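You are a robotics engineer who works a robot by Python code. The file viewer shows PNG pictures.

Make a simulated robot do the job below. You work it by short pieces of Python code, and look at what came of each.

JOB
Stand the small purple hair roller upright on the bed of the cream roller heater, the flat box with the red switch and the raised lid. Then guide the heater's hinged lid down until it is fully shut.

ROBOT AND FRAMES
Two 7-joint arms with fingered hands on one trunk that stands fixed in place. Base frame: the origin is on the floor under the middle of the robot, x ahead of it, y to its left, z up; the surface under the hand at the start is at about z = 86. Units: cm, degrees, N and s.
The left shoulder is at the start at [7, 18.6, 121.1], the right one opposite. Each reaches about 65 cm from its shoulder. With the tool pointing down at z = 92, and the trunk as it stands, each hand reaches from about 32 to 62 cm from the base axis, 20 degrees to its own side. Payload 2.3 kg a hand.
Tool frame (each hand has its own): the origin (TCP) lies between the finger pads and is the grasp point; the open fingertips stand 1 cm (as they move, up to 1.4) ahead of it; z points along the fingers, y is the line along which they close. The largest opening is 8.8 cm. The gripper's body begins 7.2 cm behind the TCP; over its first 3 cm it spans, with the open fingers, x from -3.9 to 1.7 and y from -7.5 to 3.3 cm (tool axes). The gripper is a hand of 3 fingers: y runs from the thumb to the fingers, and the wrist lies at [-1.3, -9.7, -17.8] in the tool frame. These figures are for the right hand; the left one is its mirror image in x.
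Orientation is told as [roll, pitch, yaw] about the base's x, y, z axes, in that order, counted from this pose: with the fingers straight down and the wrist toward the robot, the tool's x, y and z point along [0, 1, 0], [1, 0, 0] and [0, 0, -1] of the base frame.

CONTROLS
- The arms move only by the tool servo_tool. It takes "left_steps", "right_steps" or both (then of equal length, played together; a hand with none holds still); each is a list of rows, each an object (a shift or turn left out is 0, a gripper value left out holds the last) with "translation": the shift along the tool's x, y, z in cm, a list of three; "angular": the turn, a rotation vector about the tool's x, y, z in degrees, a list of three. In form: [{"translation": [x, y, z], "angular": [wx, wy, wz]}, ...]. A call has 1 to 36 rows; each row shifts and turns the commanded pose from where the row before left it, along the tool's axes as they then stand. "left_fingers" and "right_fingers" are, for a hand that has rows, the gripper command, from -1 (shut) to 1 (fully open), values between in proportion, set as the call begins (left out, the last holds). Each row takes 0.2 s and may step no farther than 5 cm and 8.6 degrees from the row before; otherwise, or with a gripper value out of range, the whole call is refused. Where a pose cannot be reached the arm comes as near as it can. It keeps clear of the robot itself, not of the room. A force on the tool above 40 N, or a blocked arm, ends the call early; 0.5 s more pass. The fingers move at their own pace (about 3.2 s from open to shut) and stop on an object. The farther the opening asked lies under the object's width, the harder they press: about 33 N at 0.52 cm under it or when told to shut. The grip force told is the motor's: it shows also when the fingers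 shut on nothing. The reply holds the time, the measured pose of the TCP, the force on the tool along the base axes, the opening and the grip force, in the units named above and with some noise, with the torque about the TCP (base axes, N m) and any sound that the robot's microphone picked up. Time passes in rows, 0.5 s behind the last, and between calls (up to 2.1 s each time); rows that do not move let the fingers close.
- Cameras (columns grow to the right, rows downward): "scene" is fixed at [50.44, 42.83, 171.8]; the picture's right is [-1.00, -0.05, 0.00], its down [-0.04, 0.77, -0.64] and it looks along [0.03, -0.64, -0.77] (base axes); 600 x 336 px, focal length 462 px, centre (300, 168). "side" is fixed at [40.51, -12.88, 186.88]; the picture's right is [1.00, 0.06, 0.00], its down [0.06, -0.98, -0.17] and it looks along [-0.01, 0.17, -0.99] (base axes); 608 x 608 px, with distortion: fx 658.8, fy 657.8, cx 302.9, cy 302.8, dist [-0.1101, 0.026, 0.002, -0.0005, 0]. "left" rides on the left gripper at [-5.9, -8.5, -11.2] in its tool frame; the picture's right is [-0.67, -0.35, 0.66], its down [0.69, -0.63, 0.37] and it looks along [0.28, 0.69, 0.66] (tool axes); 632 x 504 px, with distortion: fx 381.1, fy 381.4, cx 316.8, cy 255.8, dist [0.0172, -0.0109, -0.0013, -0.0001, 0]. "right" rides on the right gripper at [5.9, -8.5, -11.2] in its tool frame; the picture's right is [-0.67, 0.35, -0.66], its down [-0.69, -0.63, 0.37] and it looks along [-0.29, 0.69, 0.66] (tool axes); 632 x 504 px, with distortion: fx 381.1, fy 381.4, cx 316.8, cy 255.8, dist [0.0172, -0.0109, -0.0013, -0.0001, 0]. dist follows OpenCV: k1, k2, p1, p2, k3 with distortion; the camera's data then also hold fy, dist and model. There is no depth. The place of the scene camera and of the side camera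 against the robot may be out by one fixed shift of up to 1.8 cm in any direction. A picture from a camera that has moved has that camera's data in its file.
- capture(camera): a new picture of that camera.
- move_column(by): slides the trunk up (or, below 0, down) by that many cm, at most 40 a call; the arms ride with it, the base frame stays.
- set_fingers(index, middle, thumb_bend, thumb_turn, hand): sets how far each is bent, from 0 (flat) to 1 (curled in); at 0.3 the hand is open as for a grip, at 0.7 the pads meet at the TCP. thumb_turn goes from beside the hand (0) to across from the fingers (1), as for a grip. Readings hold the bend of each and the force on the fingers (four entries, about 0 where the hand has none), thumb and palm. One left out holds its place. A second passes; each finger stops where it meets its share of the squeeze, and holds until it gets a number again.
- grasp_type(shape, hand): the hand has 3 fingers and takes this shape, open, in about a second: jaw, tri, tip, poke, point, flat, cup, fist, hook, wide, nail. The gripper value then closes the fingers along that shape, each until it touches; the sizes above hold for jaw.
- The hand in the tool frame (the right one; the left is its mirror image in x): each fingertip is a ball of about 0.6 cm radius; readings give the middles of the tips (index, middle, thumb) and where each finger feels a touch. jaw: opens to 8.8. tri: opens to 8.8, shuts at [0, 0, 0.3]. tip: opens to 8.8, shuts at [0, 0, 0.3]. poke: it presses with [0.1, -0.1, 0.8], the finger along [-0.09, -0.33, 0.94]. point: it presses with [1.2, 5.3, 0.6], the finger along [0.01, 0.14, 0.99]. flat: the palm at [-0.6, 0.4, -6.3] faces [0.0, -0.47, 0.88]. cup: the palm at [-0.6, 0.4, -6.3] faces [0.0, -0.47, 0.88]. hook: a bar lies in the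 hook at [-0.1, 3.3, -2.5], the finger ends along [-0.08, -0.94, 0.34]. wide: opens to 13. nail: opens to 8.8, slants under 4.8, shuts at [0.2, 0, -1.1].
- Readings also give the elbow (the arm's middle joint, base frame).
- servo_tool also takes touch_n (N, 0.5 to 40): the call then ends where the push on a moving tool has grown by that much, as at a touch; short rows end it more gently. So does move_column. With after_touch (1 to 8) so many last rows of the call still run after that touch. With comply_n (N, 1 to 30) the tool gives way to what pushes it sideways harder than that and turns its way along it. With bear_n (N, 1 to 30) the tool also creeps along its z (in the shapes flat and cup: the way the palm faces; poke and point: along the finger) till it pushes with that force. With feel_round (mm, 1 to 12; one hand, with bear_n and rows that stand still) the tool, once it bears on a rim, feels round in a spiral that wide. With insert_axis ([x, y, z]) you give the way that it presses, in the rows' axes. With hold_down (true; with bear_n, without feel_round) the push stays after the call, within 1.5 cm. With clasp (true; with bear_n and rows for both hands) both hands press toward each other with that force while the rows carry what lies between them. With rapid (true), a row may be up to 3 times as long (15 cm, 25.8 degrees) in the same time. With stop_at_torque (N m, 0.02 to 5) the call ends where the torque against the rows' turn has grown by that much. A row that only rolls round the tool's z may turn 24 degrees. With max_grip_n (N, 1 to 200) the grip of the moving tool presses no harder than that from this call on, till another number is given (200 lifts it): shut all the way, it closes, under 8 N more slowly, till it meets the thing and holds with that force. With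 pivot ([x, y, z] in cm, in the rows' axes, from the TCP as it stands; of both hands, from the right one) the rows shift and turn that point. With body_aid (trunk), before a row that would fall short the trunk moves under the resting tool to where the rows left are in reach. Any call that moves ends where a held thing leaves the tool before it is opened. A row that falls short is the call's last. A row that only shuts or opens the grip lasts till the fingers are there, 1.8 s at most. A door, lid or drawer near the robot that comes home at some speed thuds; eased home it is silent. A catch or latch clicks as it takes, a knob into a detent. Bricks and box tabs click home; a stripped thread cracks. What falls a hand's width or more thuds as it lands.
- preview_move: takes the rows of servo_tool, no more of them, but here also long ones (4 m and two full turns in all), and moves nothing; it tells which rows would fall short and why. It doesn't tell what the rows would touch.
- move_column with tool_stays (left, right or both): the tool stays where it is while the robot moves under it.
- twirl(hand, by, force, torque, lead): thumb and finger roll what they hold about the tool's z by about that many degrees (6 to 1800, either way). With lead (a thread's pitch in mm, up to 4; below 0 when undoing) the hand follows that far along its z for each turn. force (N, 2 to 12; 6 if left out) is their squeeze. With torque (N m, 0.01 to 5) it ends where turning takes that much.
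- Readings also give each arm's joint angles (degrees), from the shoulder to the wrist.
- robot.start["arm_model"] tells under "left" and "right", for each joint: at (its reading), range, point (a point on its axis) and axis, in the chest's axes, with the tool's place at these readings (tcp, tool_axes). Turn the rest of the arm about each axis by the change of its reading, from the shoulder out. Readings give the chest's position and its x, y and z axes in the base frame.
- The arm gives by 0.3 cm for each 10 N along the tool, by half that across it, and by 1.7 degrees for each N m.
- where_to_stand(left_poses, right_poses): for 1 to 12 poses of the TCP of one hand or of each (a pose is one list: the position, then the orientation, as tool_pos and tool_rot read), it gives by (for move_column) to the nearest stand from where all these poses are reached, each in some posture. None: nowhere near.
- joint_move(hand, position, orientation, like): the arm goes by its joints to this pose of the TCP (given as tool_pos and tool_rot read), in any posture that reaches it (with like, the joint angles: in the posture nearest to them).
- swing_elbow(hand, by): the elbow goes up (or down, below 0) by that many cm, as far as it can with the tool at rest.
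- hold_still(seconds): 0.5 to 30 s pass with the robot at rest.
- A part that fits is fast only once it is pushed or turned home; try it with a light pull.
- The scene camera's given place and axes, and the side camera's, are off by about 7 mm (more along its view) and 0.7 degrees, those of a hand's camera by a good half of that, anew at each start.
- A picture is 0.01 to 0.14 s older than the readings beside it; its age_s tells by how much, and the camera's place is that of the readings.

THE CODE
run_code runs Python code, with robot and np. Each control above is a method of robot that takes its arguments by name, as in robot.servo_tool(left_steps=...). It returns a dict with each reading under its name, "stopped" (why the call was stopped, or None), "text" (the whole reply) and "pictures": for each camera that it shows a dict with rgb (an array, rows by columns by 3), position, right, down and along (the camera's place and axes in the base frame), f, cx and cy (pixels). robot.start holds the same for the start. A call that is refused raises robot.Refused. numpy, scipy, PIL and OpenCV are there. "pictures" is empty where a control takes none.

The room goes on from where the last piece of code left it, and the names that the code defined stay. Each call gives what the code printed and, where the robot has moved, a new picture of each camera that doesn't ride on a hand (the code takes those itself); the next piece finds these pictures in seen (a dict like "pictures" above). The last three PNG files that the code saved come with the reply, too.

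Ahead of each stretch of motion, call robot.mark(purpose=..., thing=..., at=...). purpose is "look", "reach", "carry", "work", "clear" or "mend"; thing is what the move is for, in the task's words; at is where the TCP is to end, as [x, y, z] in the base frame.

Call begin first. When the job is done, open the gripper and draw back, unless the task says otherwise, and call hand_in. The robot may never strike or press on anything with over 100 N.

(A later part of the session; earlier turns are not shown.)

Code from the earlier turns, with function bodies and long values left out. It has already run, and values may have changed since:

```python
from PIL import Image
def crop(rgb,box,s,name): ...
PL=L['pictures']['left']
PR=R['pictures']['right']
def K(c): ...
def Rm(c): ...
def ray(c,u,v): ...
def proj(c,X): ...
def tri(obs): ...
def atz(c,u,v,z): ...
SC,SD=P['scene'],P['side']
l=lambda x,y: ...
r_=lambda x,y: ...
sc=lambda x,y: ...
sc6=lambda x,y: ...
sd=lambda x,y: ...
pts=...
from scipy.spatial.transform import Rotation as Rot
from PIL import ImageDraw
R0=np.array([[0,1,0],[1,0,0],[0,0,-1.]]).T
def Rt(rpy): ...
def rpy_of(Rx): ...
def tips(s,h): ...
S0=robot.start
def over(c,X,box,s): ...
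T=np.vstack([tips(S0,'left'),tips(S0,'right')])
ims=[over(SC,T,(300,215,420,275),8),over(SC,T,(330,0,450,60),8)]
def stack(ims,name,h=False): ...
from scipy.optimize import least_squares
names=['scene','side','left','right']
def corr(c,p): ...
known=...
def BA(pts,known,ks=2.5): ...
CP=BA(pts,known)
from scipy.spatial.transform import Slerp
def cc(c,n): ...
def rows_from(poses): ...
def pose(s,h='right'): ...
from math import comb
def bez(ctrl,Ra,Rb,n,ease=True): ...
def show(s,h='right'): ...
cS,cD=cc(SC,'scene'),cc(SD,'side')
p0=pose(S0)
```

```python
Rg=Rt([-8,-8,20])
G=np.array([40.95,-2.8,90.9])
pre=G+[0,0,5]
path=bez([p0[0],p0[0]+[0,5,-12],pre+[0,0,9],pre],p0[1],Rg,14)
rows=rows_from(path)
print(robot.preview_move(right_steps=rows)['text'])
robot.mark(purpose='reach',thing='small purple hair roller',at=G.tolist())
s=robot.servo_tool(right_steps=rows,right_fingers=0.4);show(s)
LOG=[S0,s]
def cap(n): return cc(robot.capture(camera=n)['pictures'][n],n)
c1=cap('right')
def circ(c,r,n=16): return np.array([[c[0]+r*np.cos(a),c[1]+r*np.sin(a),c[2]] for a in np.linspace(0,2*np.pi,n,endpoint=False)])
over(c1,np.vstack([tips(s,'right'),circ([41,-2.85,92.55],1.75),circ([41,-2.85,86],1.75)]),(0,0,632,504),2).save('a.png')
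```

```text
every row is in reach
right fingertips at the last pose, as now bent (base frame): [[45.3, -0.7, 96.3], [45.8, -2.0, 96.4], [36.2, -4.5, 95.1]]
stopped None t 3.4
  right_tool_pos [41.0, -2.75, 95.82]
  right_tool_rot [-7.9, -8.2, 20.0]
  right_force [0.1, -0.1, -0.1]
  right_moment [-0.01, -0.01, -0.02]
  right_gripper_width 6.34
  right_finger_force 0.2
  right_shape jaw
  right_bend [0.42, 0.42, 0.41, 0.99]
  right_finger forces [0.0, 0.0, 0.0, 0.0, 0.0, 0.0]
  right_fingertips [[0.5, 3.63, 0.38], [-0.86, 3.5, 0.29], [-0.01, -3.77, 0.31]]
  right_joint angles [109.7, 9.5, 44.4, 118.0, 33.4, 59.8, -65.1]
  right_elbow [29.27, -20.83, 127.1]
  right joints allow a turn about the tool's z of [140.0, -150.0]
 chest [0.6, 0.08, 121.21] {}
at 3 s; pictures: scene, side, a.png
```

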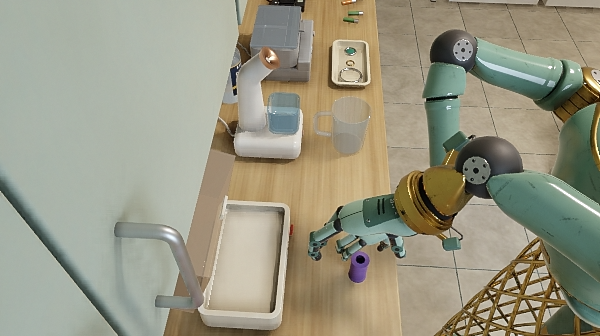

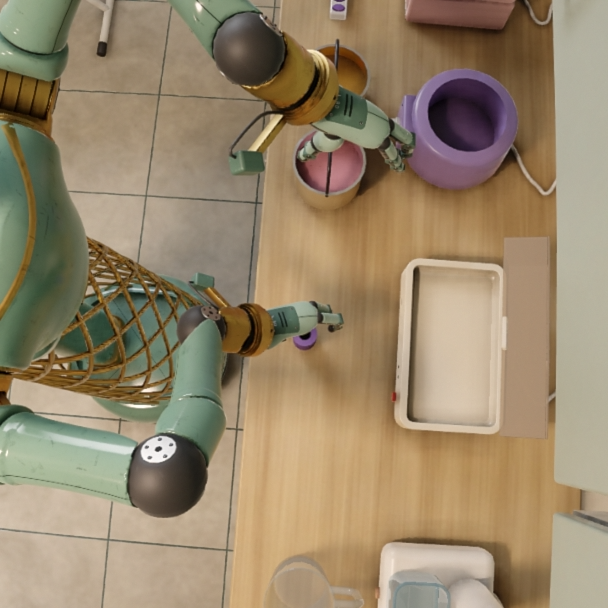

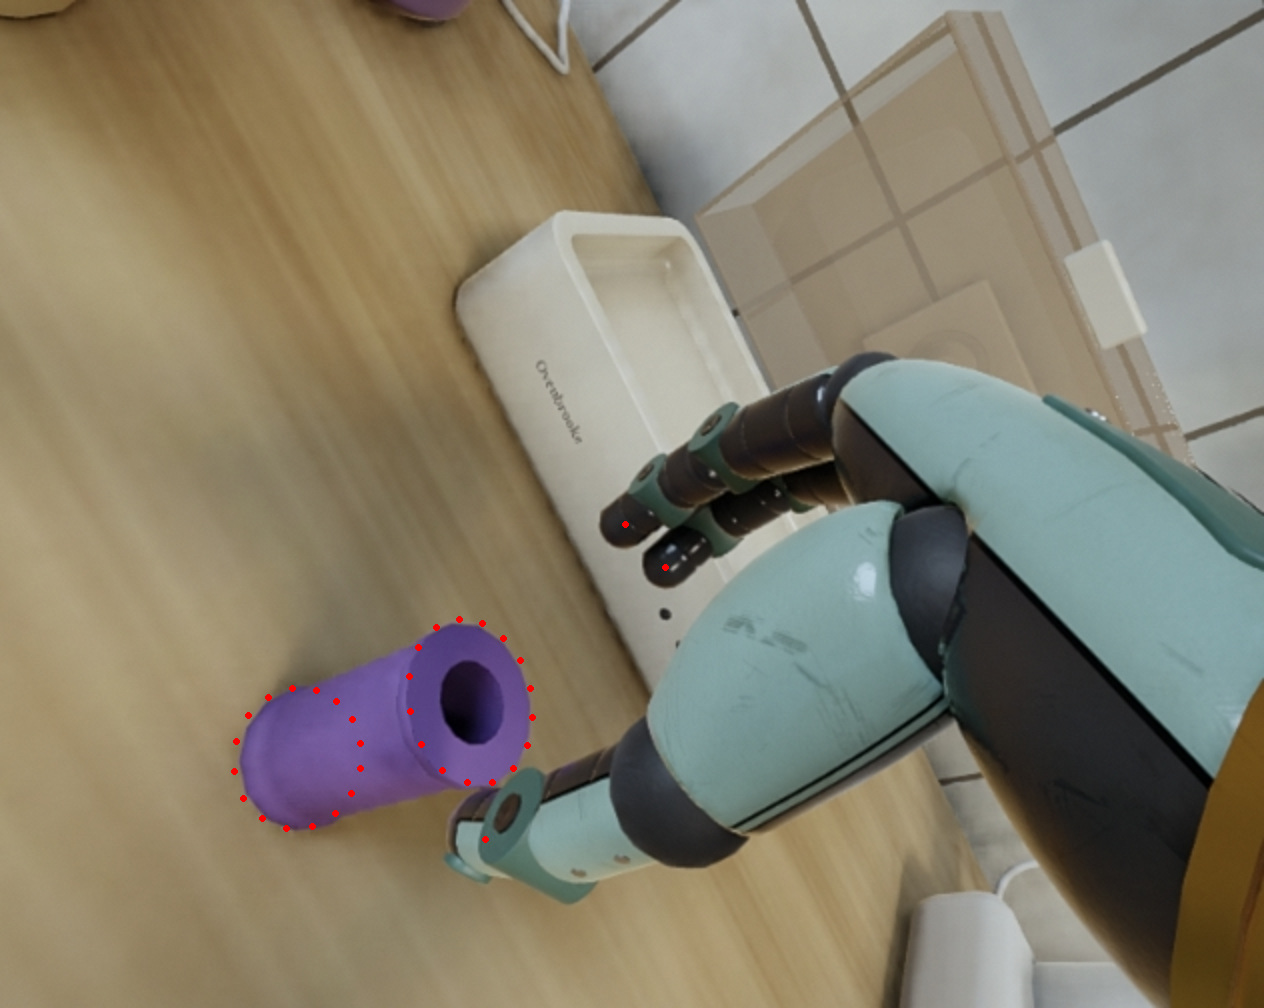

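```python
G=np.array([41.0,-2.72,90.9])
pc=pose(s)
path=bez([pre,G],Rg,Rg,5)
s=robot.servo_tool(right_steps=rows_from(path));LOG.append(s)
Z={'translation':[0,0,0]}
s=robot.servo_tool(right_steps=[Z]*3,right_fingers=-1,max_grip_n=6);show(s);LOG.append(s)
c2=cap('right')
over(c2,np.vstack([tips(s,'right'),circ([41,-2.85,92.55],1.65),circ([41,-2.85,86],1.65)]),(0,0,632,504),2).save('a.png')
```

```text
stopped None t 8.0
  right_tool_pos [40.93, -2.7, 90.88]
  right_tool_rot [-7.9, -8.1, 20.0]
  right_force [0.7, 0.3, 0.1]
  right_mean force [0.02, -0.09, 0.21]
  right_moment [-0.01, 0.01, 0.04]
  right_gripper_width 2.55
  right_finger_force 4.4
  right_shape jaw
  right_bend [0.61, 0.6, 0.55, 1.0]
  right_finger forces [2.3, 2.3, 0.0, 0.1, 4.7, 0.0]
  right_fingertips [[0.47, 1.55, 0.3], [-0.87, 1.75, 0.42], [-0.01, -2.49, 0.19]]
  right_touch [[0.42, 1.11, 0.26], [-0.84, 1.14, 0.33], [-0.15, -1.99, 0.28]]
  right_joint angles [99.5, 6.4, 40.8, 111.1, 25.1, 60.8, -60.9]
  right_elbow [29.72, -19.58, 123.4]
  right joints allow a turn about the tool's z of [120.0, -140.0]
 chest [0.62, 0.08, 121.21] {}
at 8 s; pictures: scene, side, a.png
```

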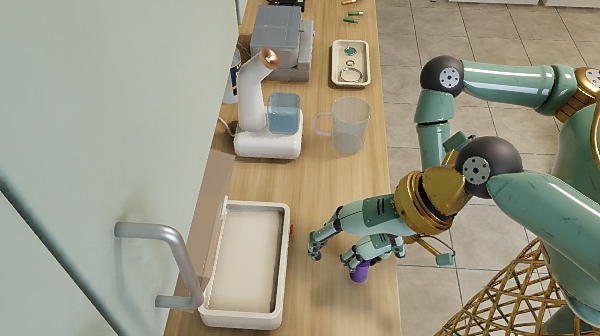

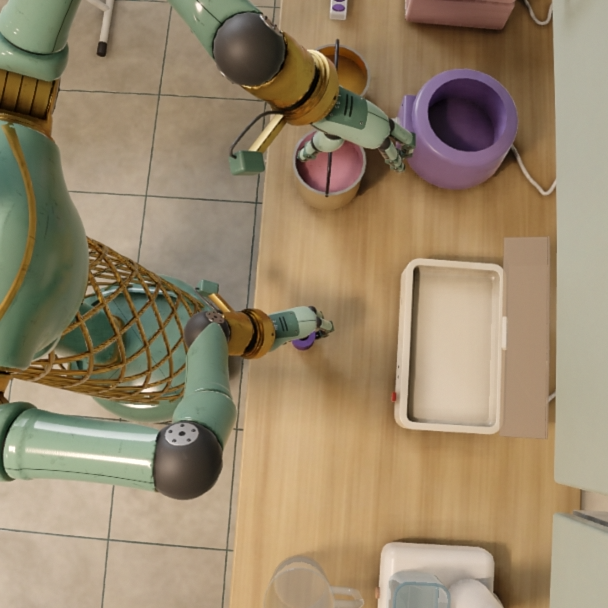

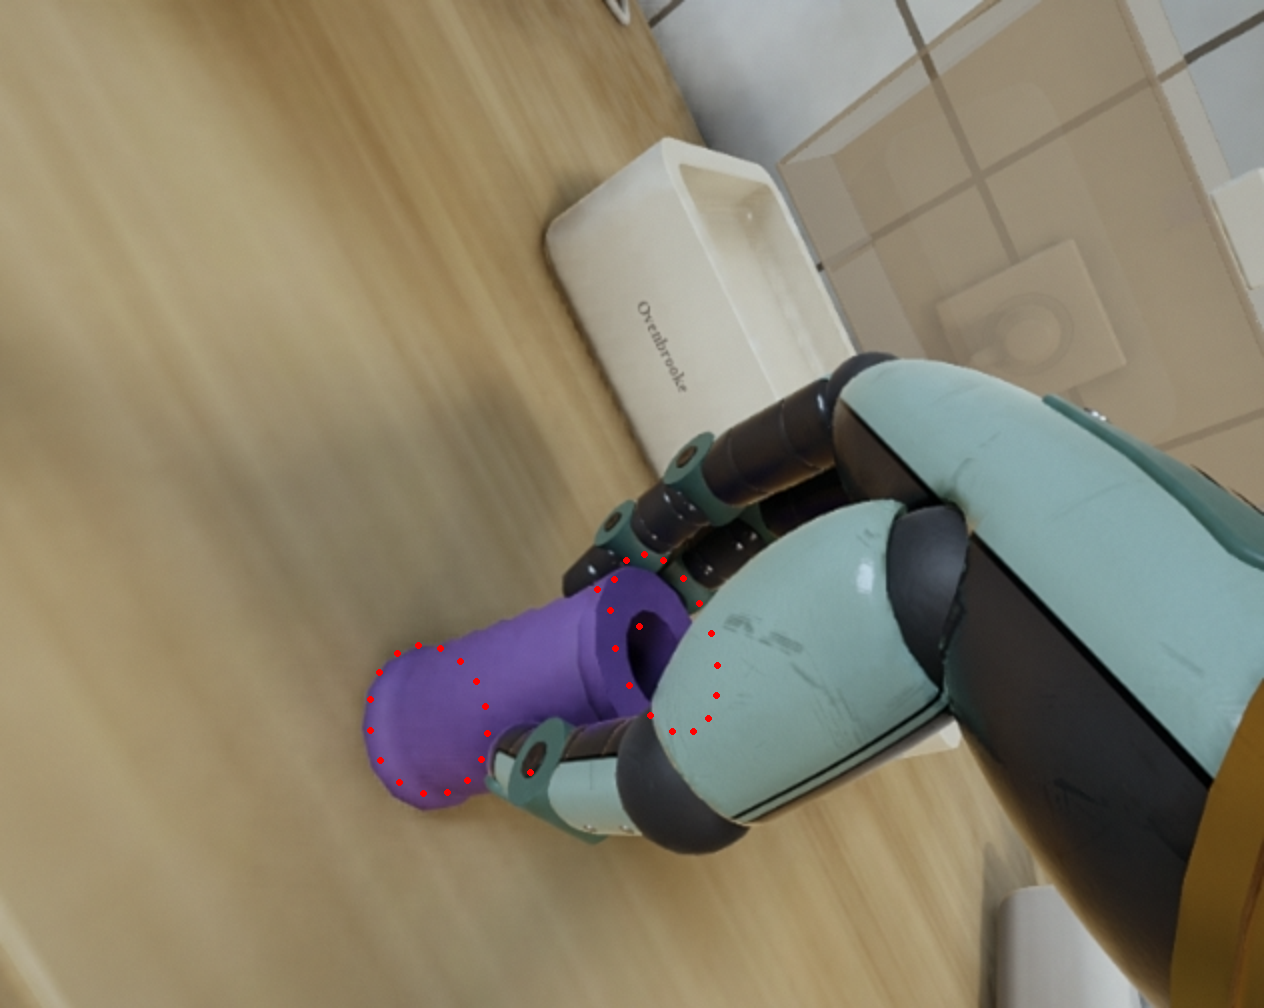

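```python
B=np.array([60.7,-4.0,96.6])
from scipy.interpolate import PchipInterpolator
def spline(way,Ra,Rb,n):
    way=np.array(way,float);d=np.r_[0,np.cumsum(np.linalg.norm(np.diff(way,axis=0),axis=1))];d/=d[-1]
    f=PchipInterpolator(d,way);sl=Slerp([0,1],Rot.from_matrix([Ra,Rb]));out=[]
    for i in range(n+1):
        t=i/n;t=min(1,0.4*t+0.6*(3*t*t-2*t**3));out.append((f(t),sl(t).as_matrix()))
    return out
path=spline([G,G+[0.1,0,2.5],[43.5,-2.9,97],[50,-3.3,99],[57.5,-3.8,98.7],[60,-4,98],B],Rg,Rg,18)
rows=rows_from(path)
print(robot.preview_move(right_steps=rows)['text'])
robot.mark(purpose='carry',thing='small purple hair roller',at=[60.7,-4.0,94.8])
s=robot.servo_tool(right_steps=rows);show(s);LOG.append(s)
c3=cap('right');d3=cap('side');s3=cap('scene')
off=np.array(s['right_tool_pos'])-LOG[-2]['right_tool_pos']
X=np.vstack([circ(off+[40.7,-2.9,92.55],1.65),circ(off+[40.7,-2.9,86],1.65)])
over(c3,X,(0,0,632,504),2).save('a.png')
over(s3,X,(180,170,320,336),6).save('b.png')
```

```text
every row is in reach
right fingertips at the last pose, as now bent (base frame): [[61.9, -3.1, 96.4], [62.5, -4.3, 96.6], [58.4, -4.8, 96.1]]
stopped None t 12.1
  right_tool_pos [60.98, -3.98, 96.42]
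  right_tool_rot [-7.9, -8.1, 20.0]
  right_force [0.2, -0.3, -0.3]
  right_moment [-0.01, 0.01, -0.04]
  right_gripper_width 2.36
  right_finger_force 6.8
  right_shape jaw
  right_bend [0.62, 0.61, 0.55, 1.0]
  right_finger forces [3.0, 3.3, 0.0, 0.0, 6.0, 0.0]
  right_fingertips [[0.47, 1.55, 0.3], [-1.05, 1.6, 0.29], [0.01, -2.45, 0.3]]
  right_touch [[0.31, 1.08, 0.28], [-0.87, 1.27, 0.32], [-0.12, -2.04, 0.42]]
  right_joint angles [87.0, -5.8, 51.3, 25.6, 100.8, 28.8, -159.2]
  right_elbow [29.48, -14.37, 118.55]
  right joints allow a turn about the tool's z of [20.0, 0.0]
 chest [0.8, 0.05, 121.12] {}
at 12 s; pictures: scene, side, a.png, b.png
```

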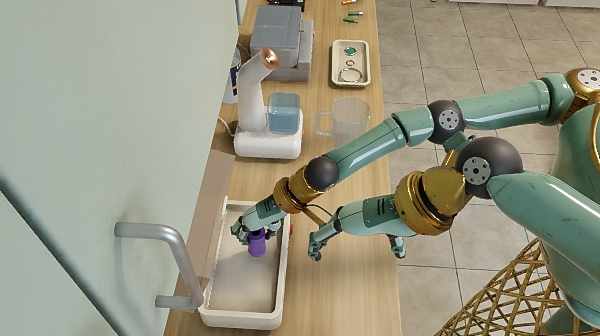

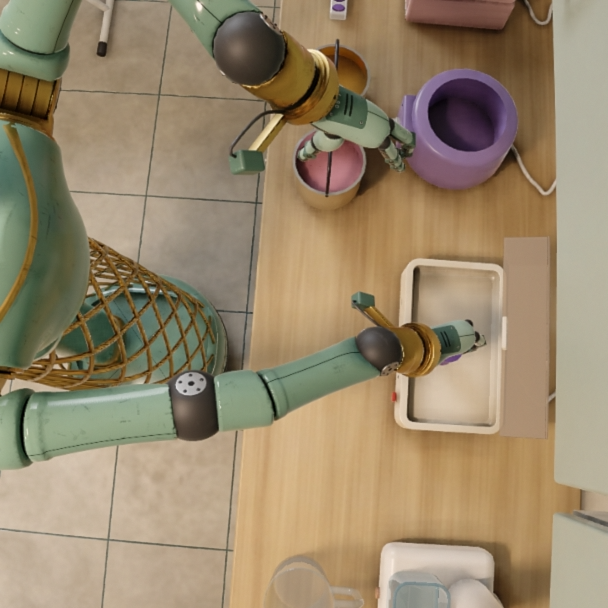

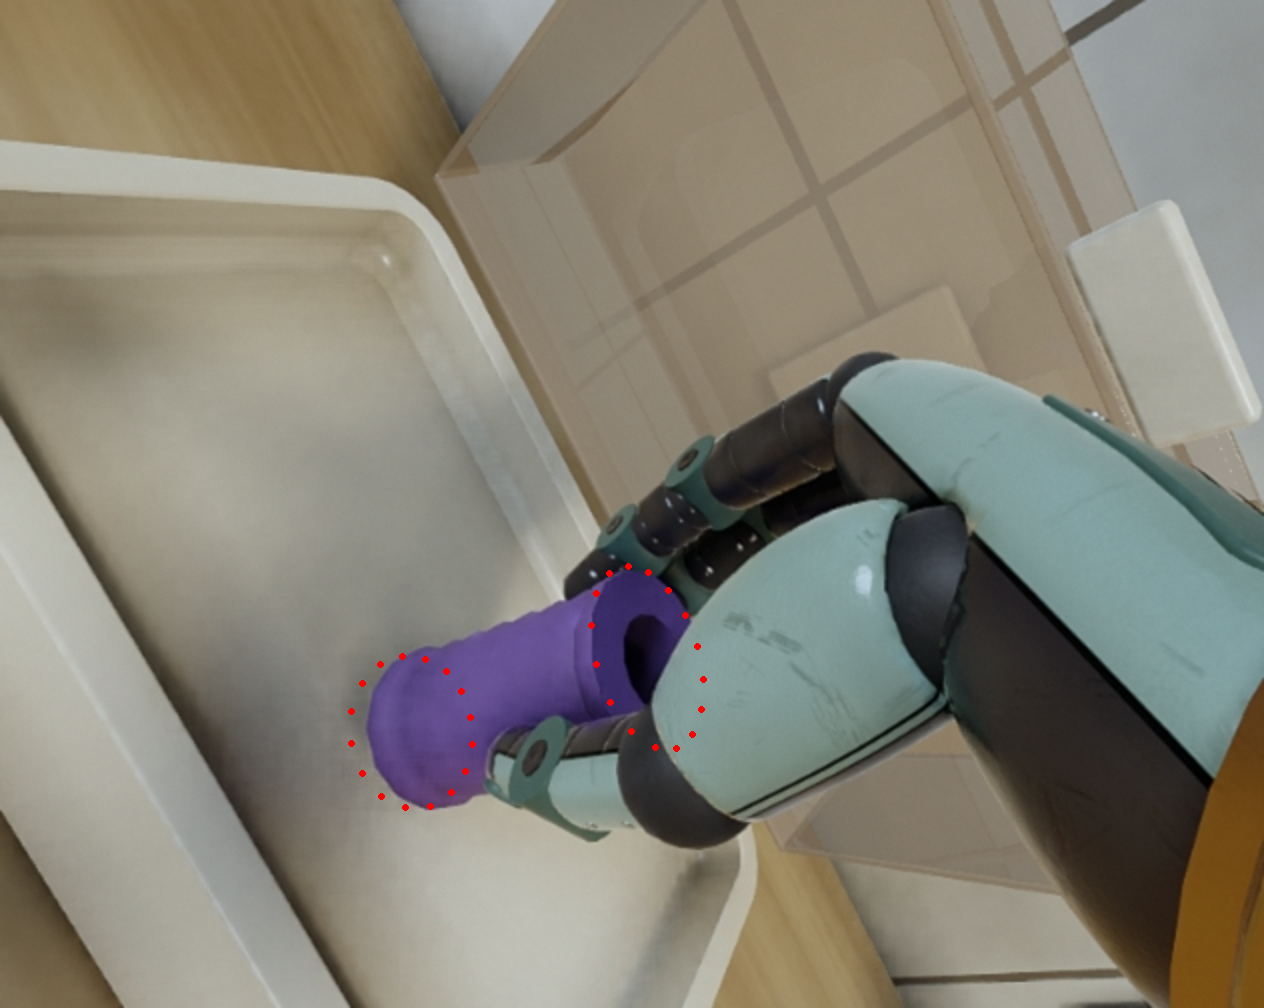

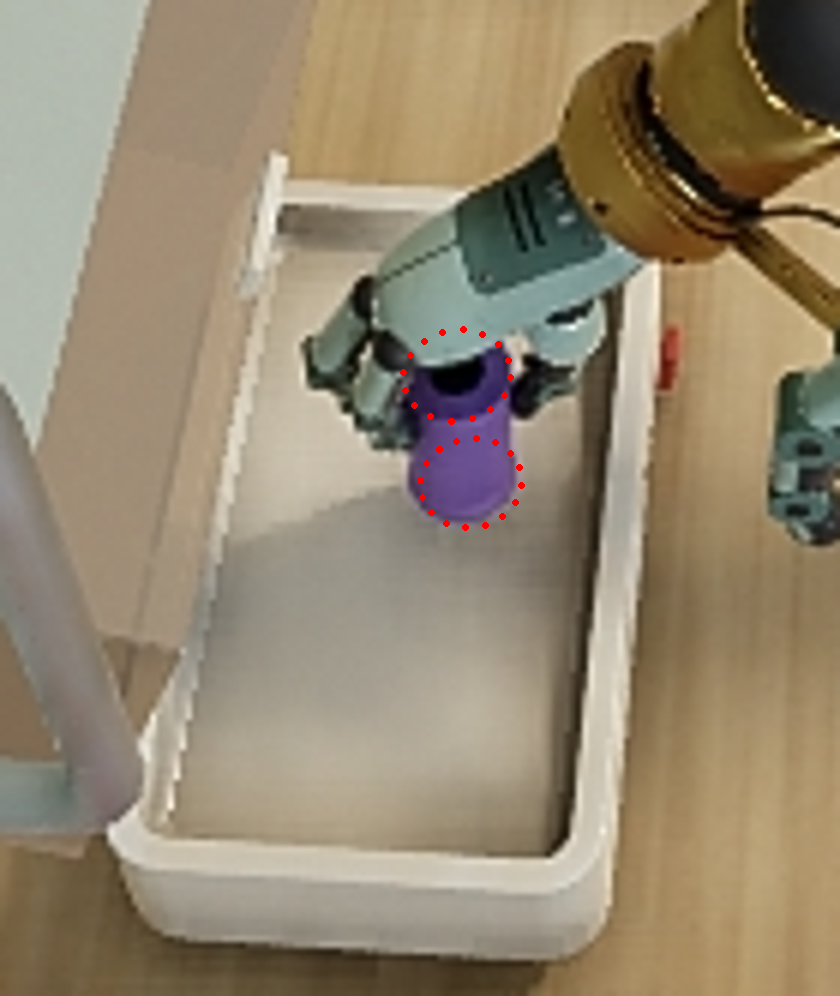

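```python
path=bez([B,B+[-0.1,0,-2.8]],Rg,Rg,14,ease=False)
rows=rows_from(path)
t=robot.preview_move(right_steps=rows)['text'];print(t)
if 'every row' in t:
    s=robot.servo_tool(right_steps=rows,touch_n=2);show(s);LOG.append(s)
    c4=cap('right');s4=cap('scene')
    over(c4,[],(0,0,632,504),2).save('a.png')
    over(s4,[],(180,170,320,336),6).save('b.png')
```

```text
every row is in reach
right fingertips at the last pose, as now bent (base frame): [[61.8, -3.0, 93.7], [62.4, -4.4, 93.9], [58.3, -4.8, 93.2]]
stopped stopped in row 11 (right hand): the force on the tool changed by as much as was asked; the commanded pose now lies on the row's line, as far along as the tool got t 14.7
  right_tool_pos [60.92, -4.03, 94.83]
  right_tool_rot [-7.9, -8.1, 20.0]
  right_force [-0.4, -0.5, -0.3]
  right_moment [0.01, -0.01, -0.01]
  right_gripper_width 2.37
  right_finger_force 5.6
  right_shape jaw
  right_bend [0.62, 0.61, 0.55, 1.0]
  right_finger forces [3.2, 3.4, 0.0, 0.1, 6.4, 0.1]
  right_fingertips [[0.47, 1.55, 0.3], [-1.05, 1.6, 0.29], [0.01, -2.45, 0.3]]
  right_touch [[0.29, 1.12, 0.29], [-0.91, 1.18, 0.28], [-0.07, -2.06, 0.44]]
  right_joint angles [81.3, -9.6, 52.9, 14.5, 106.5, 28.8, -169.1]
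  right_elbow [28.97, -13.02, 116.21]
  right joints allow a turn about the tool's z of [10.0, 0.0]
 chest [0.79, 0.06, 121.07] {}
at 15 s; pictures: scene, side, a.png, b.png
```

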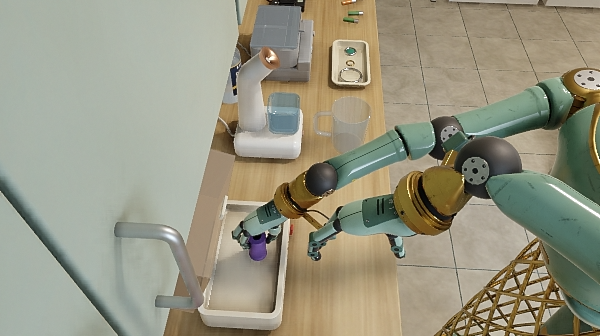

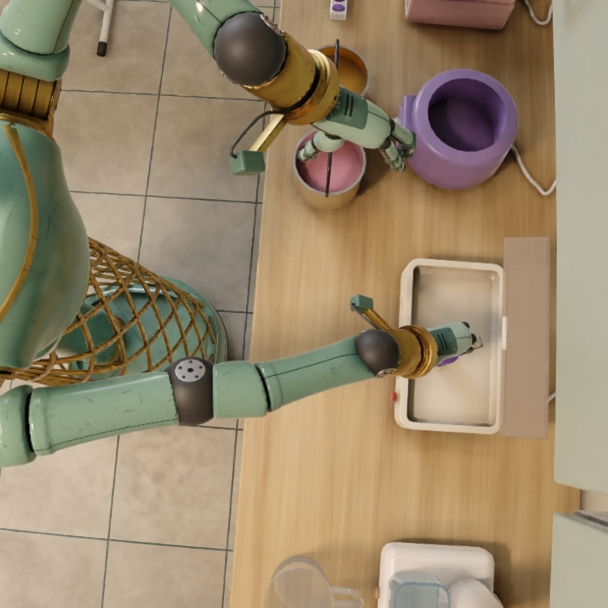

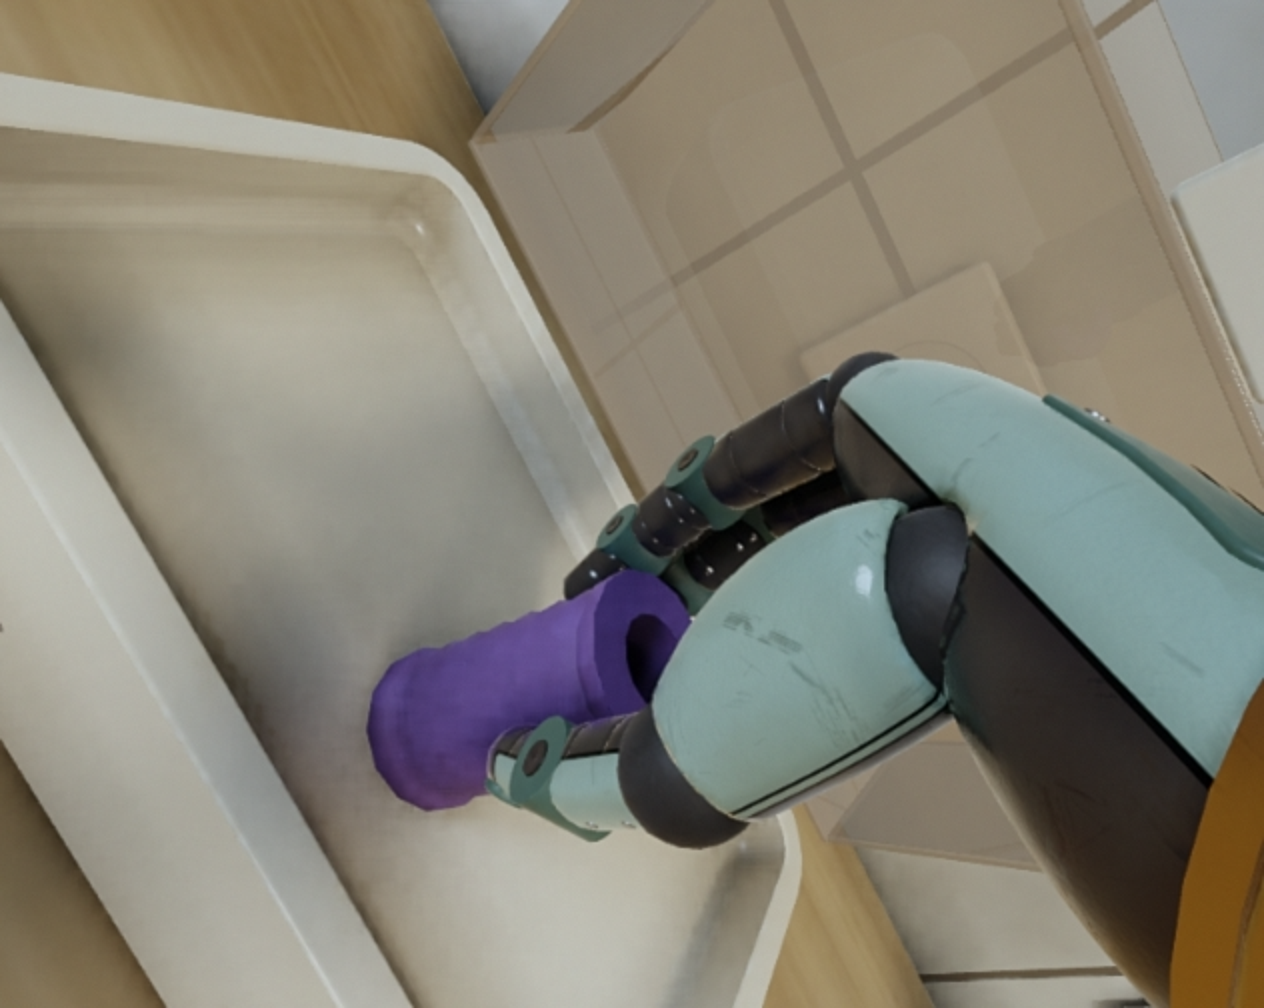

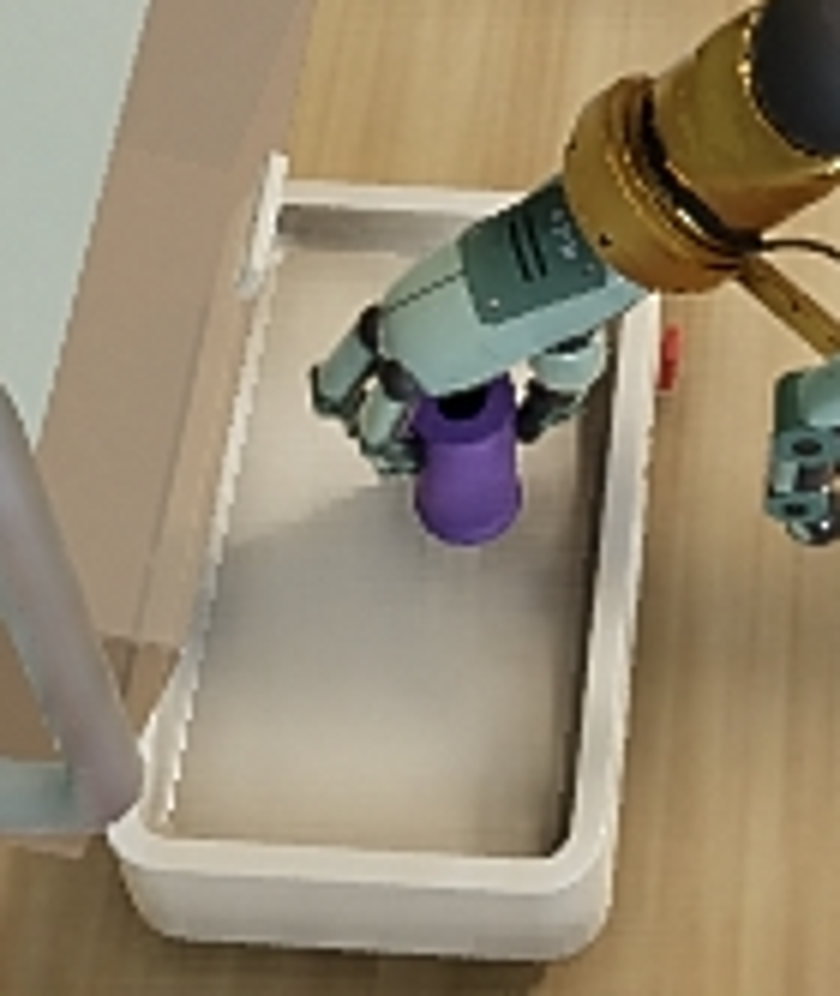

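```python
over(c3,[],(510,80,632,250),7).save('a.png')
over(c1,[],(515,105,590,190),12).save('b.png')
stack([over(PR,[],(135,88,185,140),14),over(PL,[],(432,52,488,115),12)],'c.png',True)
```

```text
at 15 s; pictures: a.png, b.png, c.png
```

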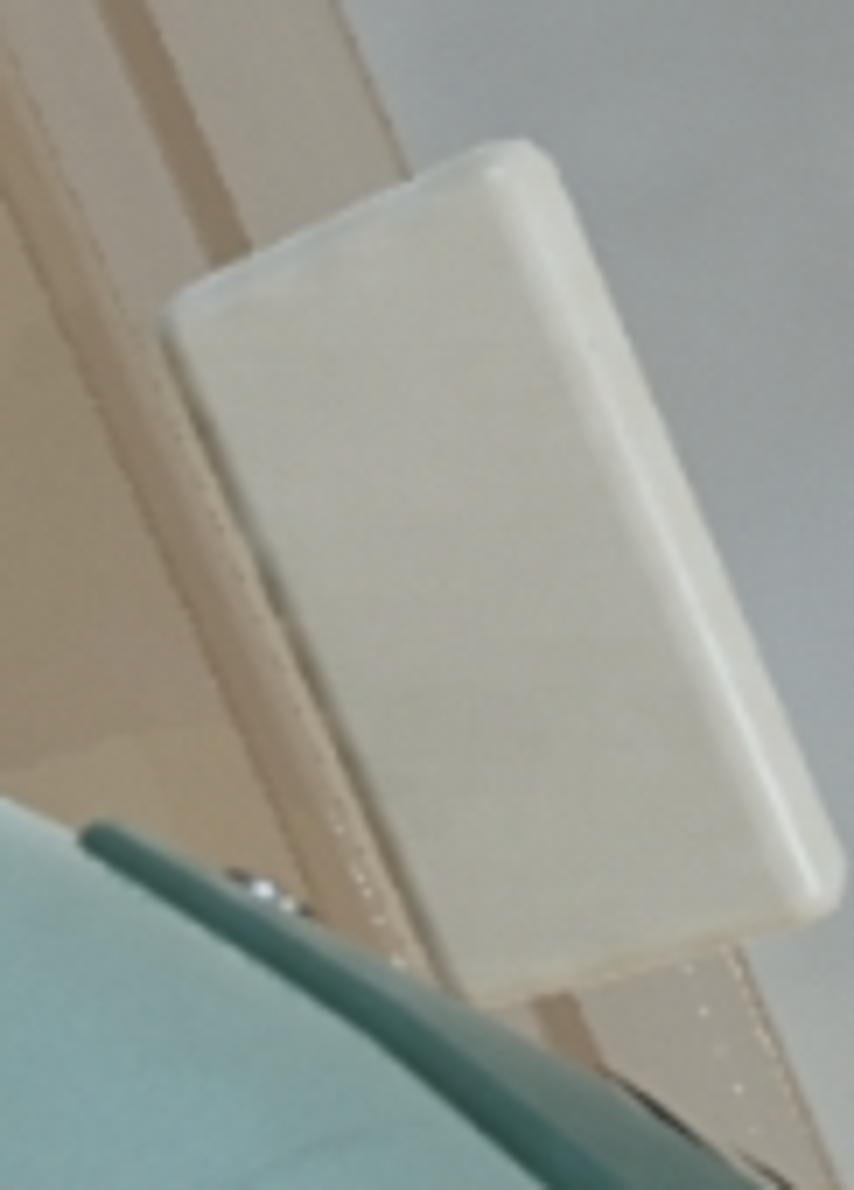

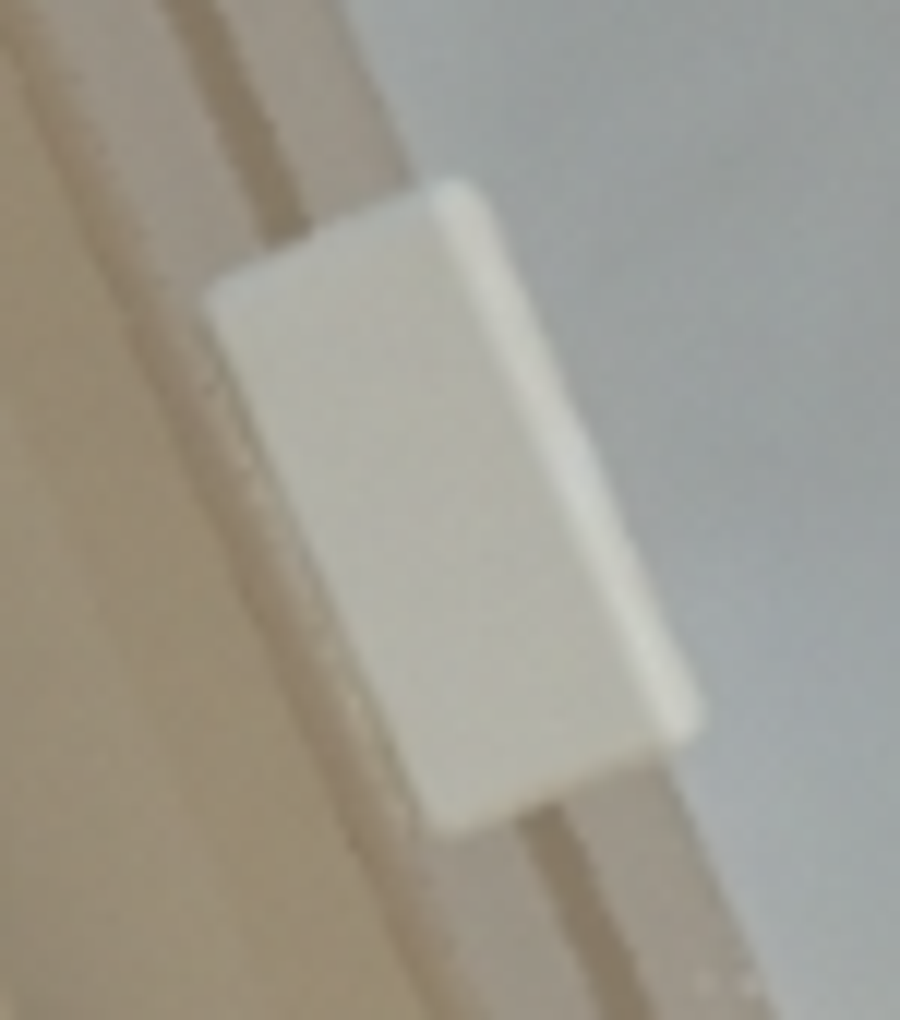

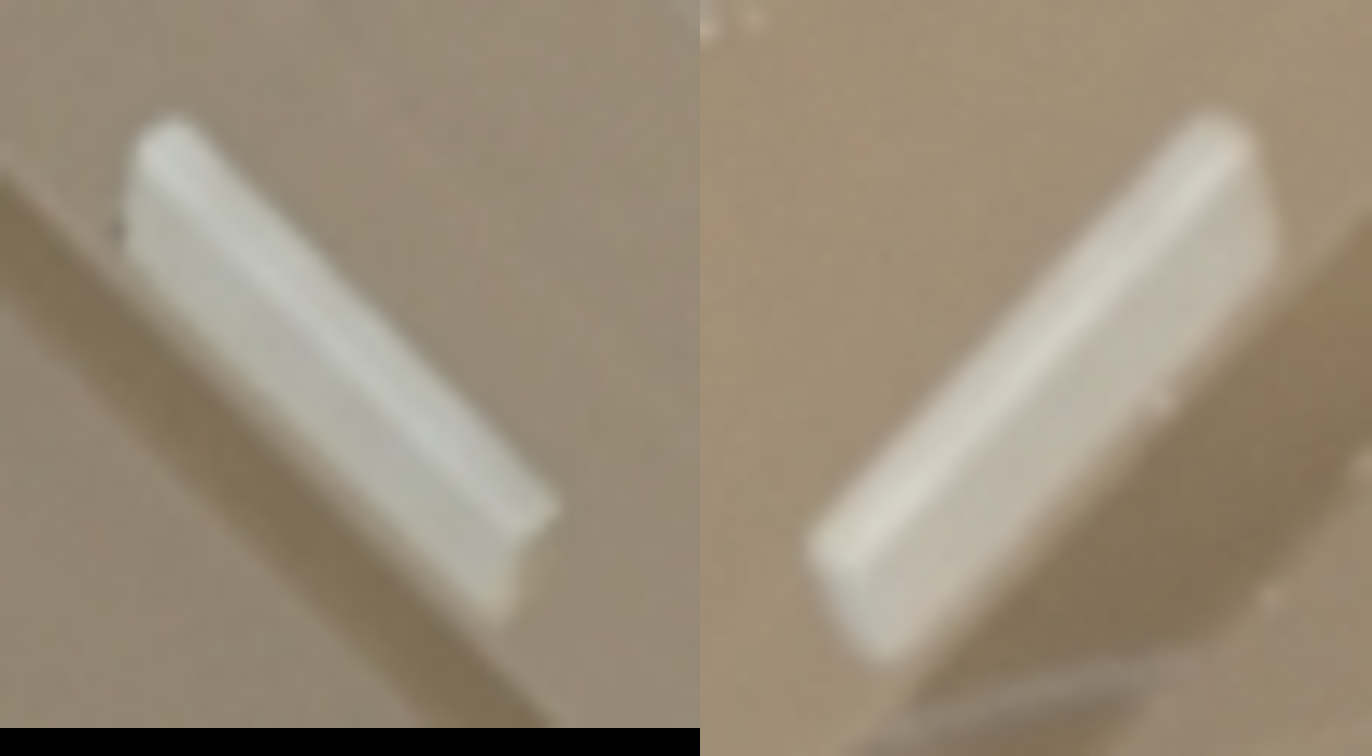

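```python
cR,cL=cc(PR,'right'),cc(PL,'left')
a3=lambda x,y:(c3,510+x/7,80+y/7)
a1=lambda x,y:(c1,515+x/12,105+y/12)
aR=lambda x,y:(cR,135+x/14,88+y/14)
aL=lambda x,y:(cL,432+(x-700)/12,52+y/12)
h=lambda c,x,y:(c,x/2,y/2)
Q={'tab root +y under':[a3(158,318),a1(200,295),aR(122,250),aL(880,672)],
'tab root -y under':[a3(468,1015),a1(432,845),aR(500,628),aL(1285,255)],
'tab tip +y under':[a3(495,158),a1(440,185),aR(135,160),aL(845,590)],
'tab tip -y under':[a3(825,920),a1(675,755),aR(520,550),aL(1255,145)],
'tab tip +y top':[a3(535,128),a1(478,168),aR(180,108),aL(802,545)],
'tab tip -y top':[a3(856,880),a1(713,730),aR(566,505),aL(1210,100)],
'hinge+y':[h(c3,437,177),h(c4,471,143),h(c1,696,216),h(c2,780,163),(cR,275/4,380/4),(cL,320+367/4,885/4)],
'hinge-y':[h(c3,783,849),h(c4,829,839),(cR,826/4,895/4),(cL,320+1003/4,270/4)],
'lid front +y':[h(c1,948,11),(cR,241/4,100/4),(cD,270+937/4,215+90/4)],
'lid top +y':[h(c1,1001,12),(cR,410/4,4/4),(cD,270+1117/4,215+85/4),(cL,320+75/4,635/4)],
}
QX={}
for k,o in Q.items():
    X,e=tri(o);QX[k]=X;print(k,X,e)
```

```text
tab root +y under [ 65.64  -1.01 106.35] [[-1.4, -2.7], [-0.3, 1.5], [-0.5, -1.1], [1.0, -1.0]]
tab root -y under [ 65.59  -4.9  106.36] [[-1.5, -1.6], [0.1, 0.4], [-0.2, -0.4], [0.8, -0.9]]
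tab tip +y under [ 65.06  -1.   107.72] [[-1.6, -3.2], [-0.3, 1.3], [-0.5, -0.8], [1.0, -1.3]]
tab tip -y under [ 65.05  -4.87 107.74] [[-1.8, -1.9], [0.3, 0.1], [0.2, -0.2], [1.0, -0.3]]
tab tip +y top [ 65.5   -0.99 107.98] [[-0.6, -3.0], [-0.4, 0.8], [-0.2, -0.1], [0.4, -0.9]]
tab tip -y top [ 65.49  -4.88 108.  ] [[-0.4, -1.8], [0.0, 0.1], [0.3, 0.1], [0.5, -0.1]]
hinge+y [70.55  9.39 92.32] [[-2.2, -1.3], [0.6, 0.0], [-0.3, 0.8], [-0.2, -0.5], [-0.1, -0.6], [0.5, -1.2]]
hinge-y [ 70.56 -15.29  92.44] [[-0.6, -0.2], [-0.4, 0.8], [-0.4, -0.3], [0.1, -1.1]]
lid front +y [ 65.58   9.5  106.13] [[-0.3, 1.1], [0.0, -0.8], [-0.4, -0.1]]
lid top +y [ 70.77   9.52 108.04] [[-0.5, 0.5], [-0.1, -0.5], [-0.3, 0.0], [-0.1, -0.5]]
at 15 s; pictures: none, as the robot has not moved
```

```python
H=np.array([70.55,-2.95,92.25])
def lidpt(th,u,n,y=0):
    a=np.radians(th);return H+u*np.array([-np.cos(a),0,np.sin(a)])+n*np.array([np.sin(a),0,np.cos(a)])+[0,y,0]
MID=np.array([-0.1,-0.05,0.3])
def lidpose(th,t,u=15.8,n=0.4):
    Rx=Rt([0,-t,0]);return lidpt(th,u,n)-Rx@MID,Rx
pc=pose(s)
up=(pc[0]+[-0.3,0,4],pc[1])
preT=lidpose(70,30,u=18.5)
arc=[lidpose(th,t) for th,t in zip(np.linspace(70,0,8),np.linspace(30,64,8))]
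seq=[pc,up,(np.array([60.5,-3.5,106]),Rt([-3,-22,8])),preT]+arc
for k in (3,4,5,8,len(seq)):
    print(k,robot.preview_move(right_steps=rows_from(seq[:k]))['text'])
AM=robot.start['arm_model']['right']
def fk(q,st):
    Rx=np.eye(3);t=np.zeros(3);pts_=[]
    for i in range(7):
        a=np.array(AM['axis'][i]);p=np.array(AM['point'][i]);pts_.append(Rx@p+t)
        Ri=Rot.from_rotvec(a/np.linalg.norm(a)*np.radians(q[i]-AM['at'][i])).as_matrix()
        t=t+Rx@(p-Ri@p);Rx=Rx@Ri
    C=np.array(st['chest axes']).T;c=np.array(st['chest position'])
    return c+C@(Rx@AM['tcp']+t),C@Rx@np.array(AM['tool_axes']).T,c+np.array(pts_)@C.T
q0=np.array(s['right_joint angles']);f=fk(q0,s);print(f[0],rpy_of(f[1]),f[2][3])
lo,hi=np.array(AM['range']).T
def ik(ps,q,st,bounded=True):
    def r(x):
        p,Rx,_=fk(x,st);return np.r_[p-ps[0],Rot.from_matrix(ps[1].T@Rx).as_rotvec()*20,(x-q)*0.002]
    o=least_squares(r,np.clip(q,lo+.1,hi-.1) if bounded else q,bounds=(lo,hi) if bounded else (-np.inf,np.inf));return o.x,np.linalg.norm(o.fun[:6])
for b in (True,False):
  q=q0.copy()
  for ps in seq:
    q,e=ik(ps,q,s,b);print(q.round(0),round(e,2),fk(q,s)[2][3].round(1))
```

```text
3 every row is in reach
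right fingertips at the last pose, as now bent (base frame): [[61.5, -2.8, 106.4], [61.8, -4.3, 106.5], [58.0, -3.8, 105.0]]
4 every row is in reach
right fingertips at the last pose, as now bent (base frame): [[65.5, -2.4, 110.7], [65.6, -3.9, 110.8], [62.1, -2.9, 108.7]]
5 every row is in reach
right fingertips at the last pose, as now bent (base frame): [[66.4, -2.4, 108.2], [66.5, -3.9, 108.2], [63.0, -2.9, 106.2]]
8 every row is in reach
right fingertips at the last pose, as now bent (base frame): [[59.4, -2.4, 104.0], [59.4, -3.9, 104.0], [56.6, -2.9, 101.2]]
12 every row is in reach
right fingertips at the last pose, as now bent (base frame): [[55.0, -2.4, 94.2], [55.1, -3.9, 94.3], [53.3, -2.9, 90.7]]
[60.68164799 -3.97549714 95.12021246] [-8.19401954 -8.19154052 20.11106064] [ 29.05978224 -12.84207151 116.2779236 ]
[  80.  -10.   54.   12.  108.   29. -172.] 0.24 [ 28.9 -12.6 115.9]
[  93.   -4.   48.   33.  103.   29. -156.] 0.0 [ 30.  -15.3 120.6]
[104.   7.  56.  64.  53.  38. -98.] 0.0 [ 29.8 -19.3 125.5]
[102.  -2.  57.  45.  52.  38. -97.] 0.0 [ 29.9 -15.8 124.4]
[  95.   -6.   57.   34.   53.   34. -100.] 0.0 [ 29.9 -14.3 121.9]
[ 98.   3.  57.  59.  28.  46. -75.] 0.0 [ 30.2 -17.7 122.8]
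[ 96.   6.  56.  72.  15.  57. -64.] 0.0 [ 30.2 -19.1 122.1]
[ 92.   7.  54.  78.   4.  67. -56.] 0.0 [ 30.2 -19.5 120.5]
[ 87.   6.  51.  80.  -4.  75. -50.] 0.0 [ 30.1 -19.2 118.2]
[ 80.   4.  48.  75. -11.  81. -45.] 0.0 [ 29.6 -18.3 115.5]
[ 72.  -0.  44.  66. -17.  84. -40.] 0.0 [ 28.5 -16.9 112.2]
[ 61.  -6.  41.  47. -22.  83. -33.] 0.0 [ 26.1 -14.7 108.4]
[  80.  -10.   54.   12.  108.   29. -172.] 0.24 [ 28.9 -12.6 115.9]
[  93.   -4.   48.   33.  103.   29. -156.] 0.0 [ 30.  -15.3 120.6]
[104.   7.  56.  64.  53.  39. -98.] 0.0 [ 29.8 -19.3 125.5]
[102.  -2.  57.  45.  52.  38. -97.] 0.0 [ 29.9 -15.8 124.4]
[  95.   -6.   57.   34.   53.   34. -100.] 0.0 [ 29.9 -14.3 121.9]
[ 98.   3.  57.  59.  28.  46. -75.] 0.0 [ 30.2 -17.7 122.8]
[ 96.   6.  56.  72.  15.  57. -64.] 0.0 [ 30.2 -19.1 122.1]
[ 92.   7.  54.  78.   4.  67. -56.] 0.0 [ 30.2 -19.5 120.5]
[ 87.   6.  51.  80.  -4.  75. -50.] 0.0 [ 30.1 -19.2 118.2]
[ 80.   4.  48.  75. -11.  81. -45.] 0.0 [ 29.6 -18.3 115.5]
[ 72.   0.  44.  66. -17.  84. -40.] 0.0 [ 28.5 -16.9 112.2]
[ 61.  -6.  41.  47. -22.  83. -33.] 0.0 [ 26.1 -14.7 108.4]
at 15 s; pictures: scene, side
```

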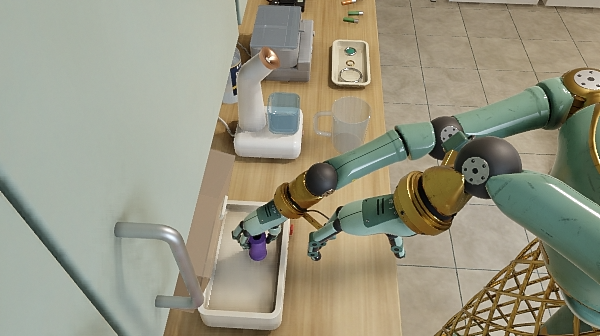

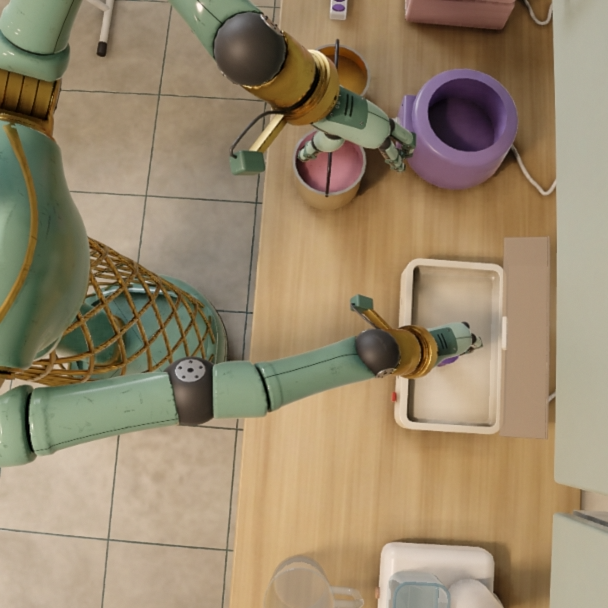

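```python
pc=pose(s)
U=pc[0]+[-0.4,-0.1,3.6]
robot.mark(purpose='clear',thing='small purple hair roller',at=U.round(1).tolist())
s=robot.servo_tool(right_steps=[Z]*3+rows_from(bez([pc[0],U],pc[1],pc[1],4)),right_fingers=0.18);show(s);LOG.append(s)
c5=cap('right');over(c5,[],(0,0,632,504),1).save('a.png')
if s['stopped'] is None:
    pc=pose(s)
    path=spline([pc[0],[58.5,-3.9,101.8],[58.5,-3.4,106],[60.5,-3.1,109.4],preT[0]],pc[1],preT[1],14)
    rows=rows_from(path);t=robot.preview_move(right_steps=rows)['text'];print(t)
    if 'every row' in t:
        robot.mark(purpose='reach',thing="heater's hinged lid",at=lidpose(70,30)[0].round(1).tolist())
        s=robot.servo_tool(right_steps=rows,right_fingers=-0.45);show(s);LOG.append(s)
        c6=cap('right');s6=cap('scene')
        def tabpts(th): return np.array([lidpt(th,u,n,y) for u in (14.85,16.5) for n in (0.15,0.65) for y in (-1.97,1.97)])
        over(c6,np.vstack([tabpts(70),tips(s,'right')]),(0,0,632,504),2).save('b.png')
        over(s6,np.vstack([tabpts(70),tips(s,'right')]),(180,130,320,296),6).save('c.png')
```

```text
stopped None t 17.5
  right_tool_pos [60.36, -4.2, 98.35]
  right_tool_rot [-7.9, -8.1, 20.0]
  right_force [-0.3, 0.0, 0.4]
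  right_moment [-0.01, 0.03, 0.01]
  right_gripper_width 5.47
  right_finger_force 0.0
  right_shape jaw
  right_bend [0.46, 0.47, 0.44, 1.0]
  right_finger forces [0.0, 0.0, 0.0, 0.0, 0.0, 0.1]
  right_fingertips [[0.5, 3.22, 0.41], [-0.82, 3.15, 0.37], [-0.04, -3.31, 0.24]]
  right_joint angles [95.6, -2.4, 43.9, 39.3, 99.9, 27.0, -148.1]
  right_elbow [29.62, -15.86, 121.38]
  right joints allow a turn about the tool's z of [30.0, 0.0]
 chest [0.69, 0.07, 121.08] {}
every row is in reach
right fingertips at the last pose, as now bent (base frame): [[67.2, -2.3, 111.5], [67.1, -3.7, 111.5], [61.5, -2.8, 108.4]]
stopped None t 20.7
  right_tool_pos [64.44, -2.68, 110.3]
  right_tool_rot [-0.4, -29.5, 0.4]
  right_force [-0.3, 0.8, -0.2]
  right_moment [0.01, -0.02, 0.0]
  right_gripper_width 2.36
  right_finger_force 0.0
  right_shape jaw
  right_bend [0.6, 0.59, 0.6, 1.0]
  right_finger forces [0.0, 0.0, 0.0, 0.0, 0.1, 0.0]
  right_fingertips [[0.51, 1.84, 0.26], [-0.87, 1.76, 0.32], [0.04, -1.89, 0.26]]
  right_joint angles [111.0, -8.4, 32.6, 48.2, 69.1, 29.4, -86.5]
  right_elbow [28.85, -14.02, 127.13]
  right joints allow a turn about the tool's z of [20.0, -20.0]
 chest [0.7, 0.1, 121.08] {}
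at 21 s; pictures: scene, side, a.png, b.png, c.png
```

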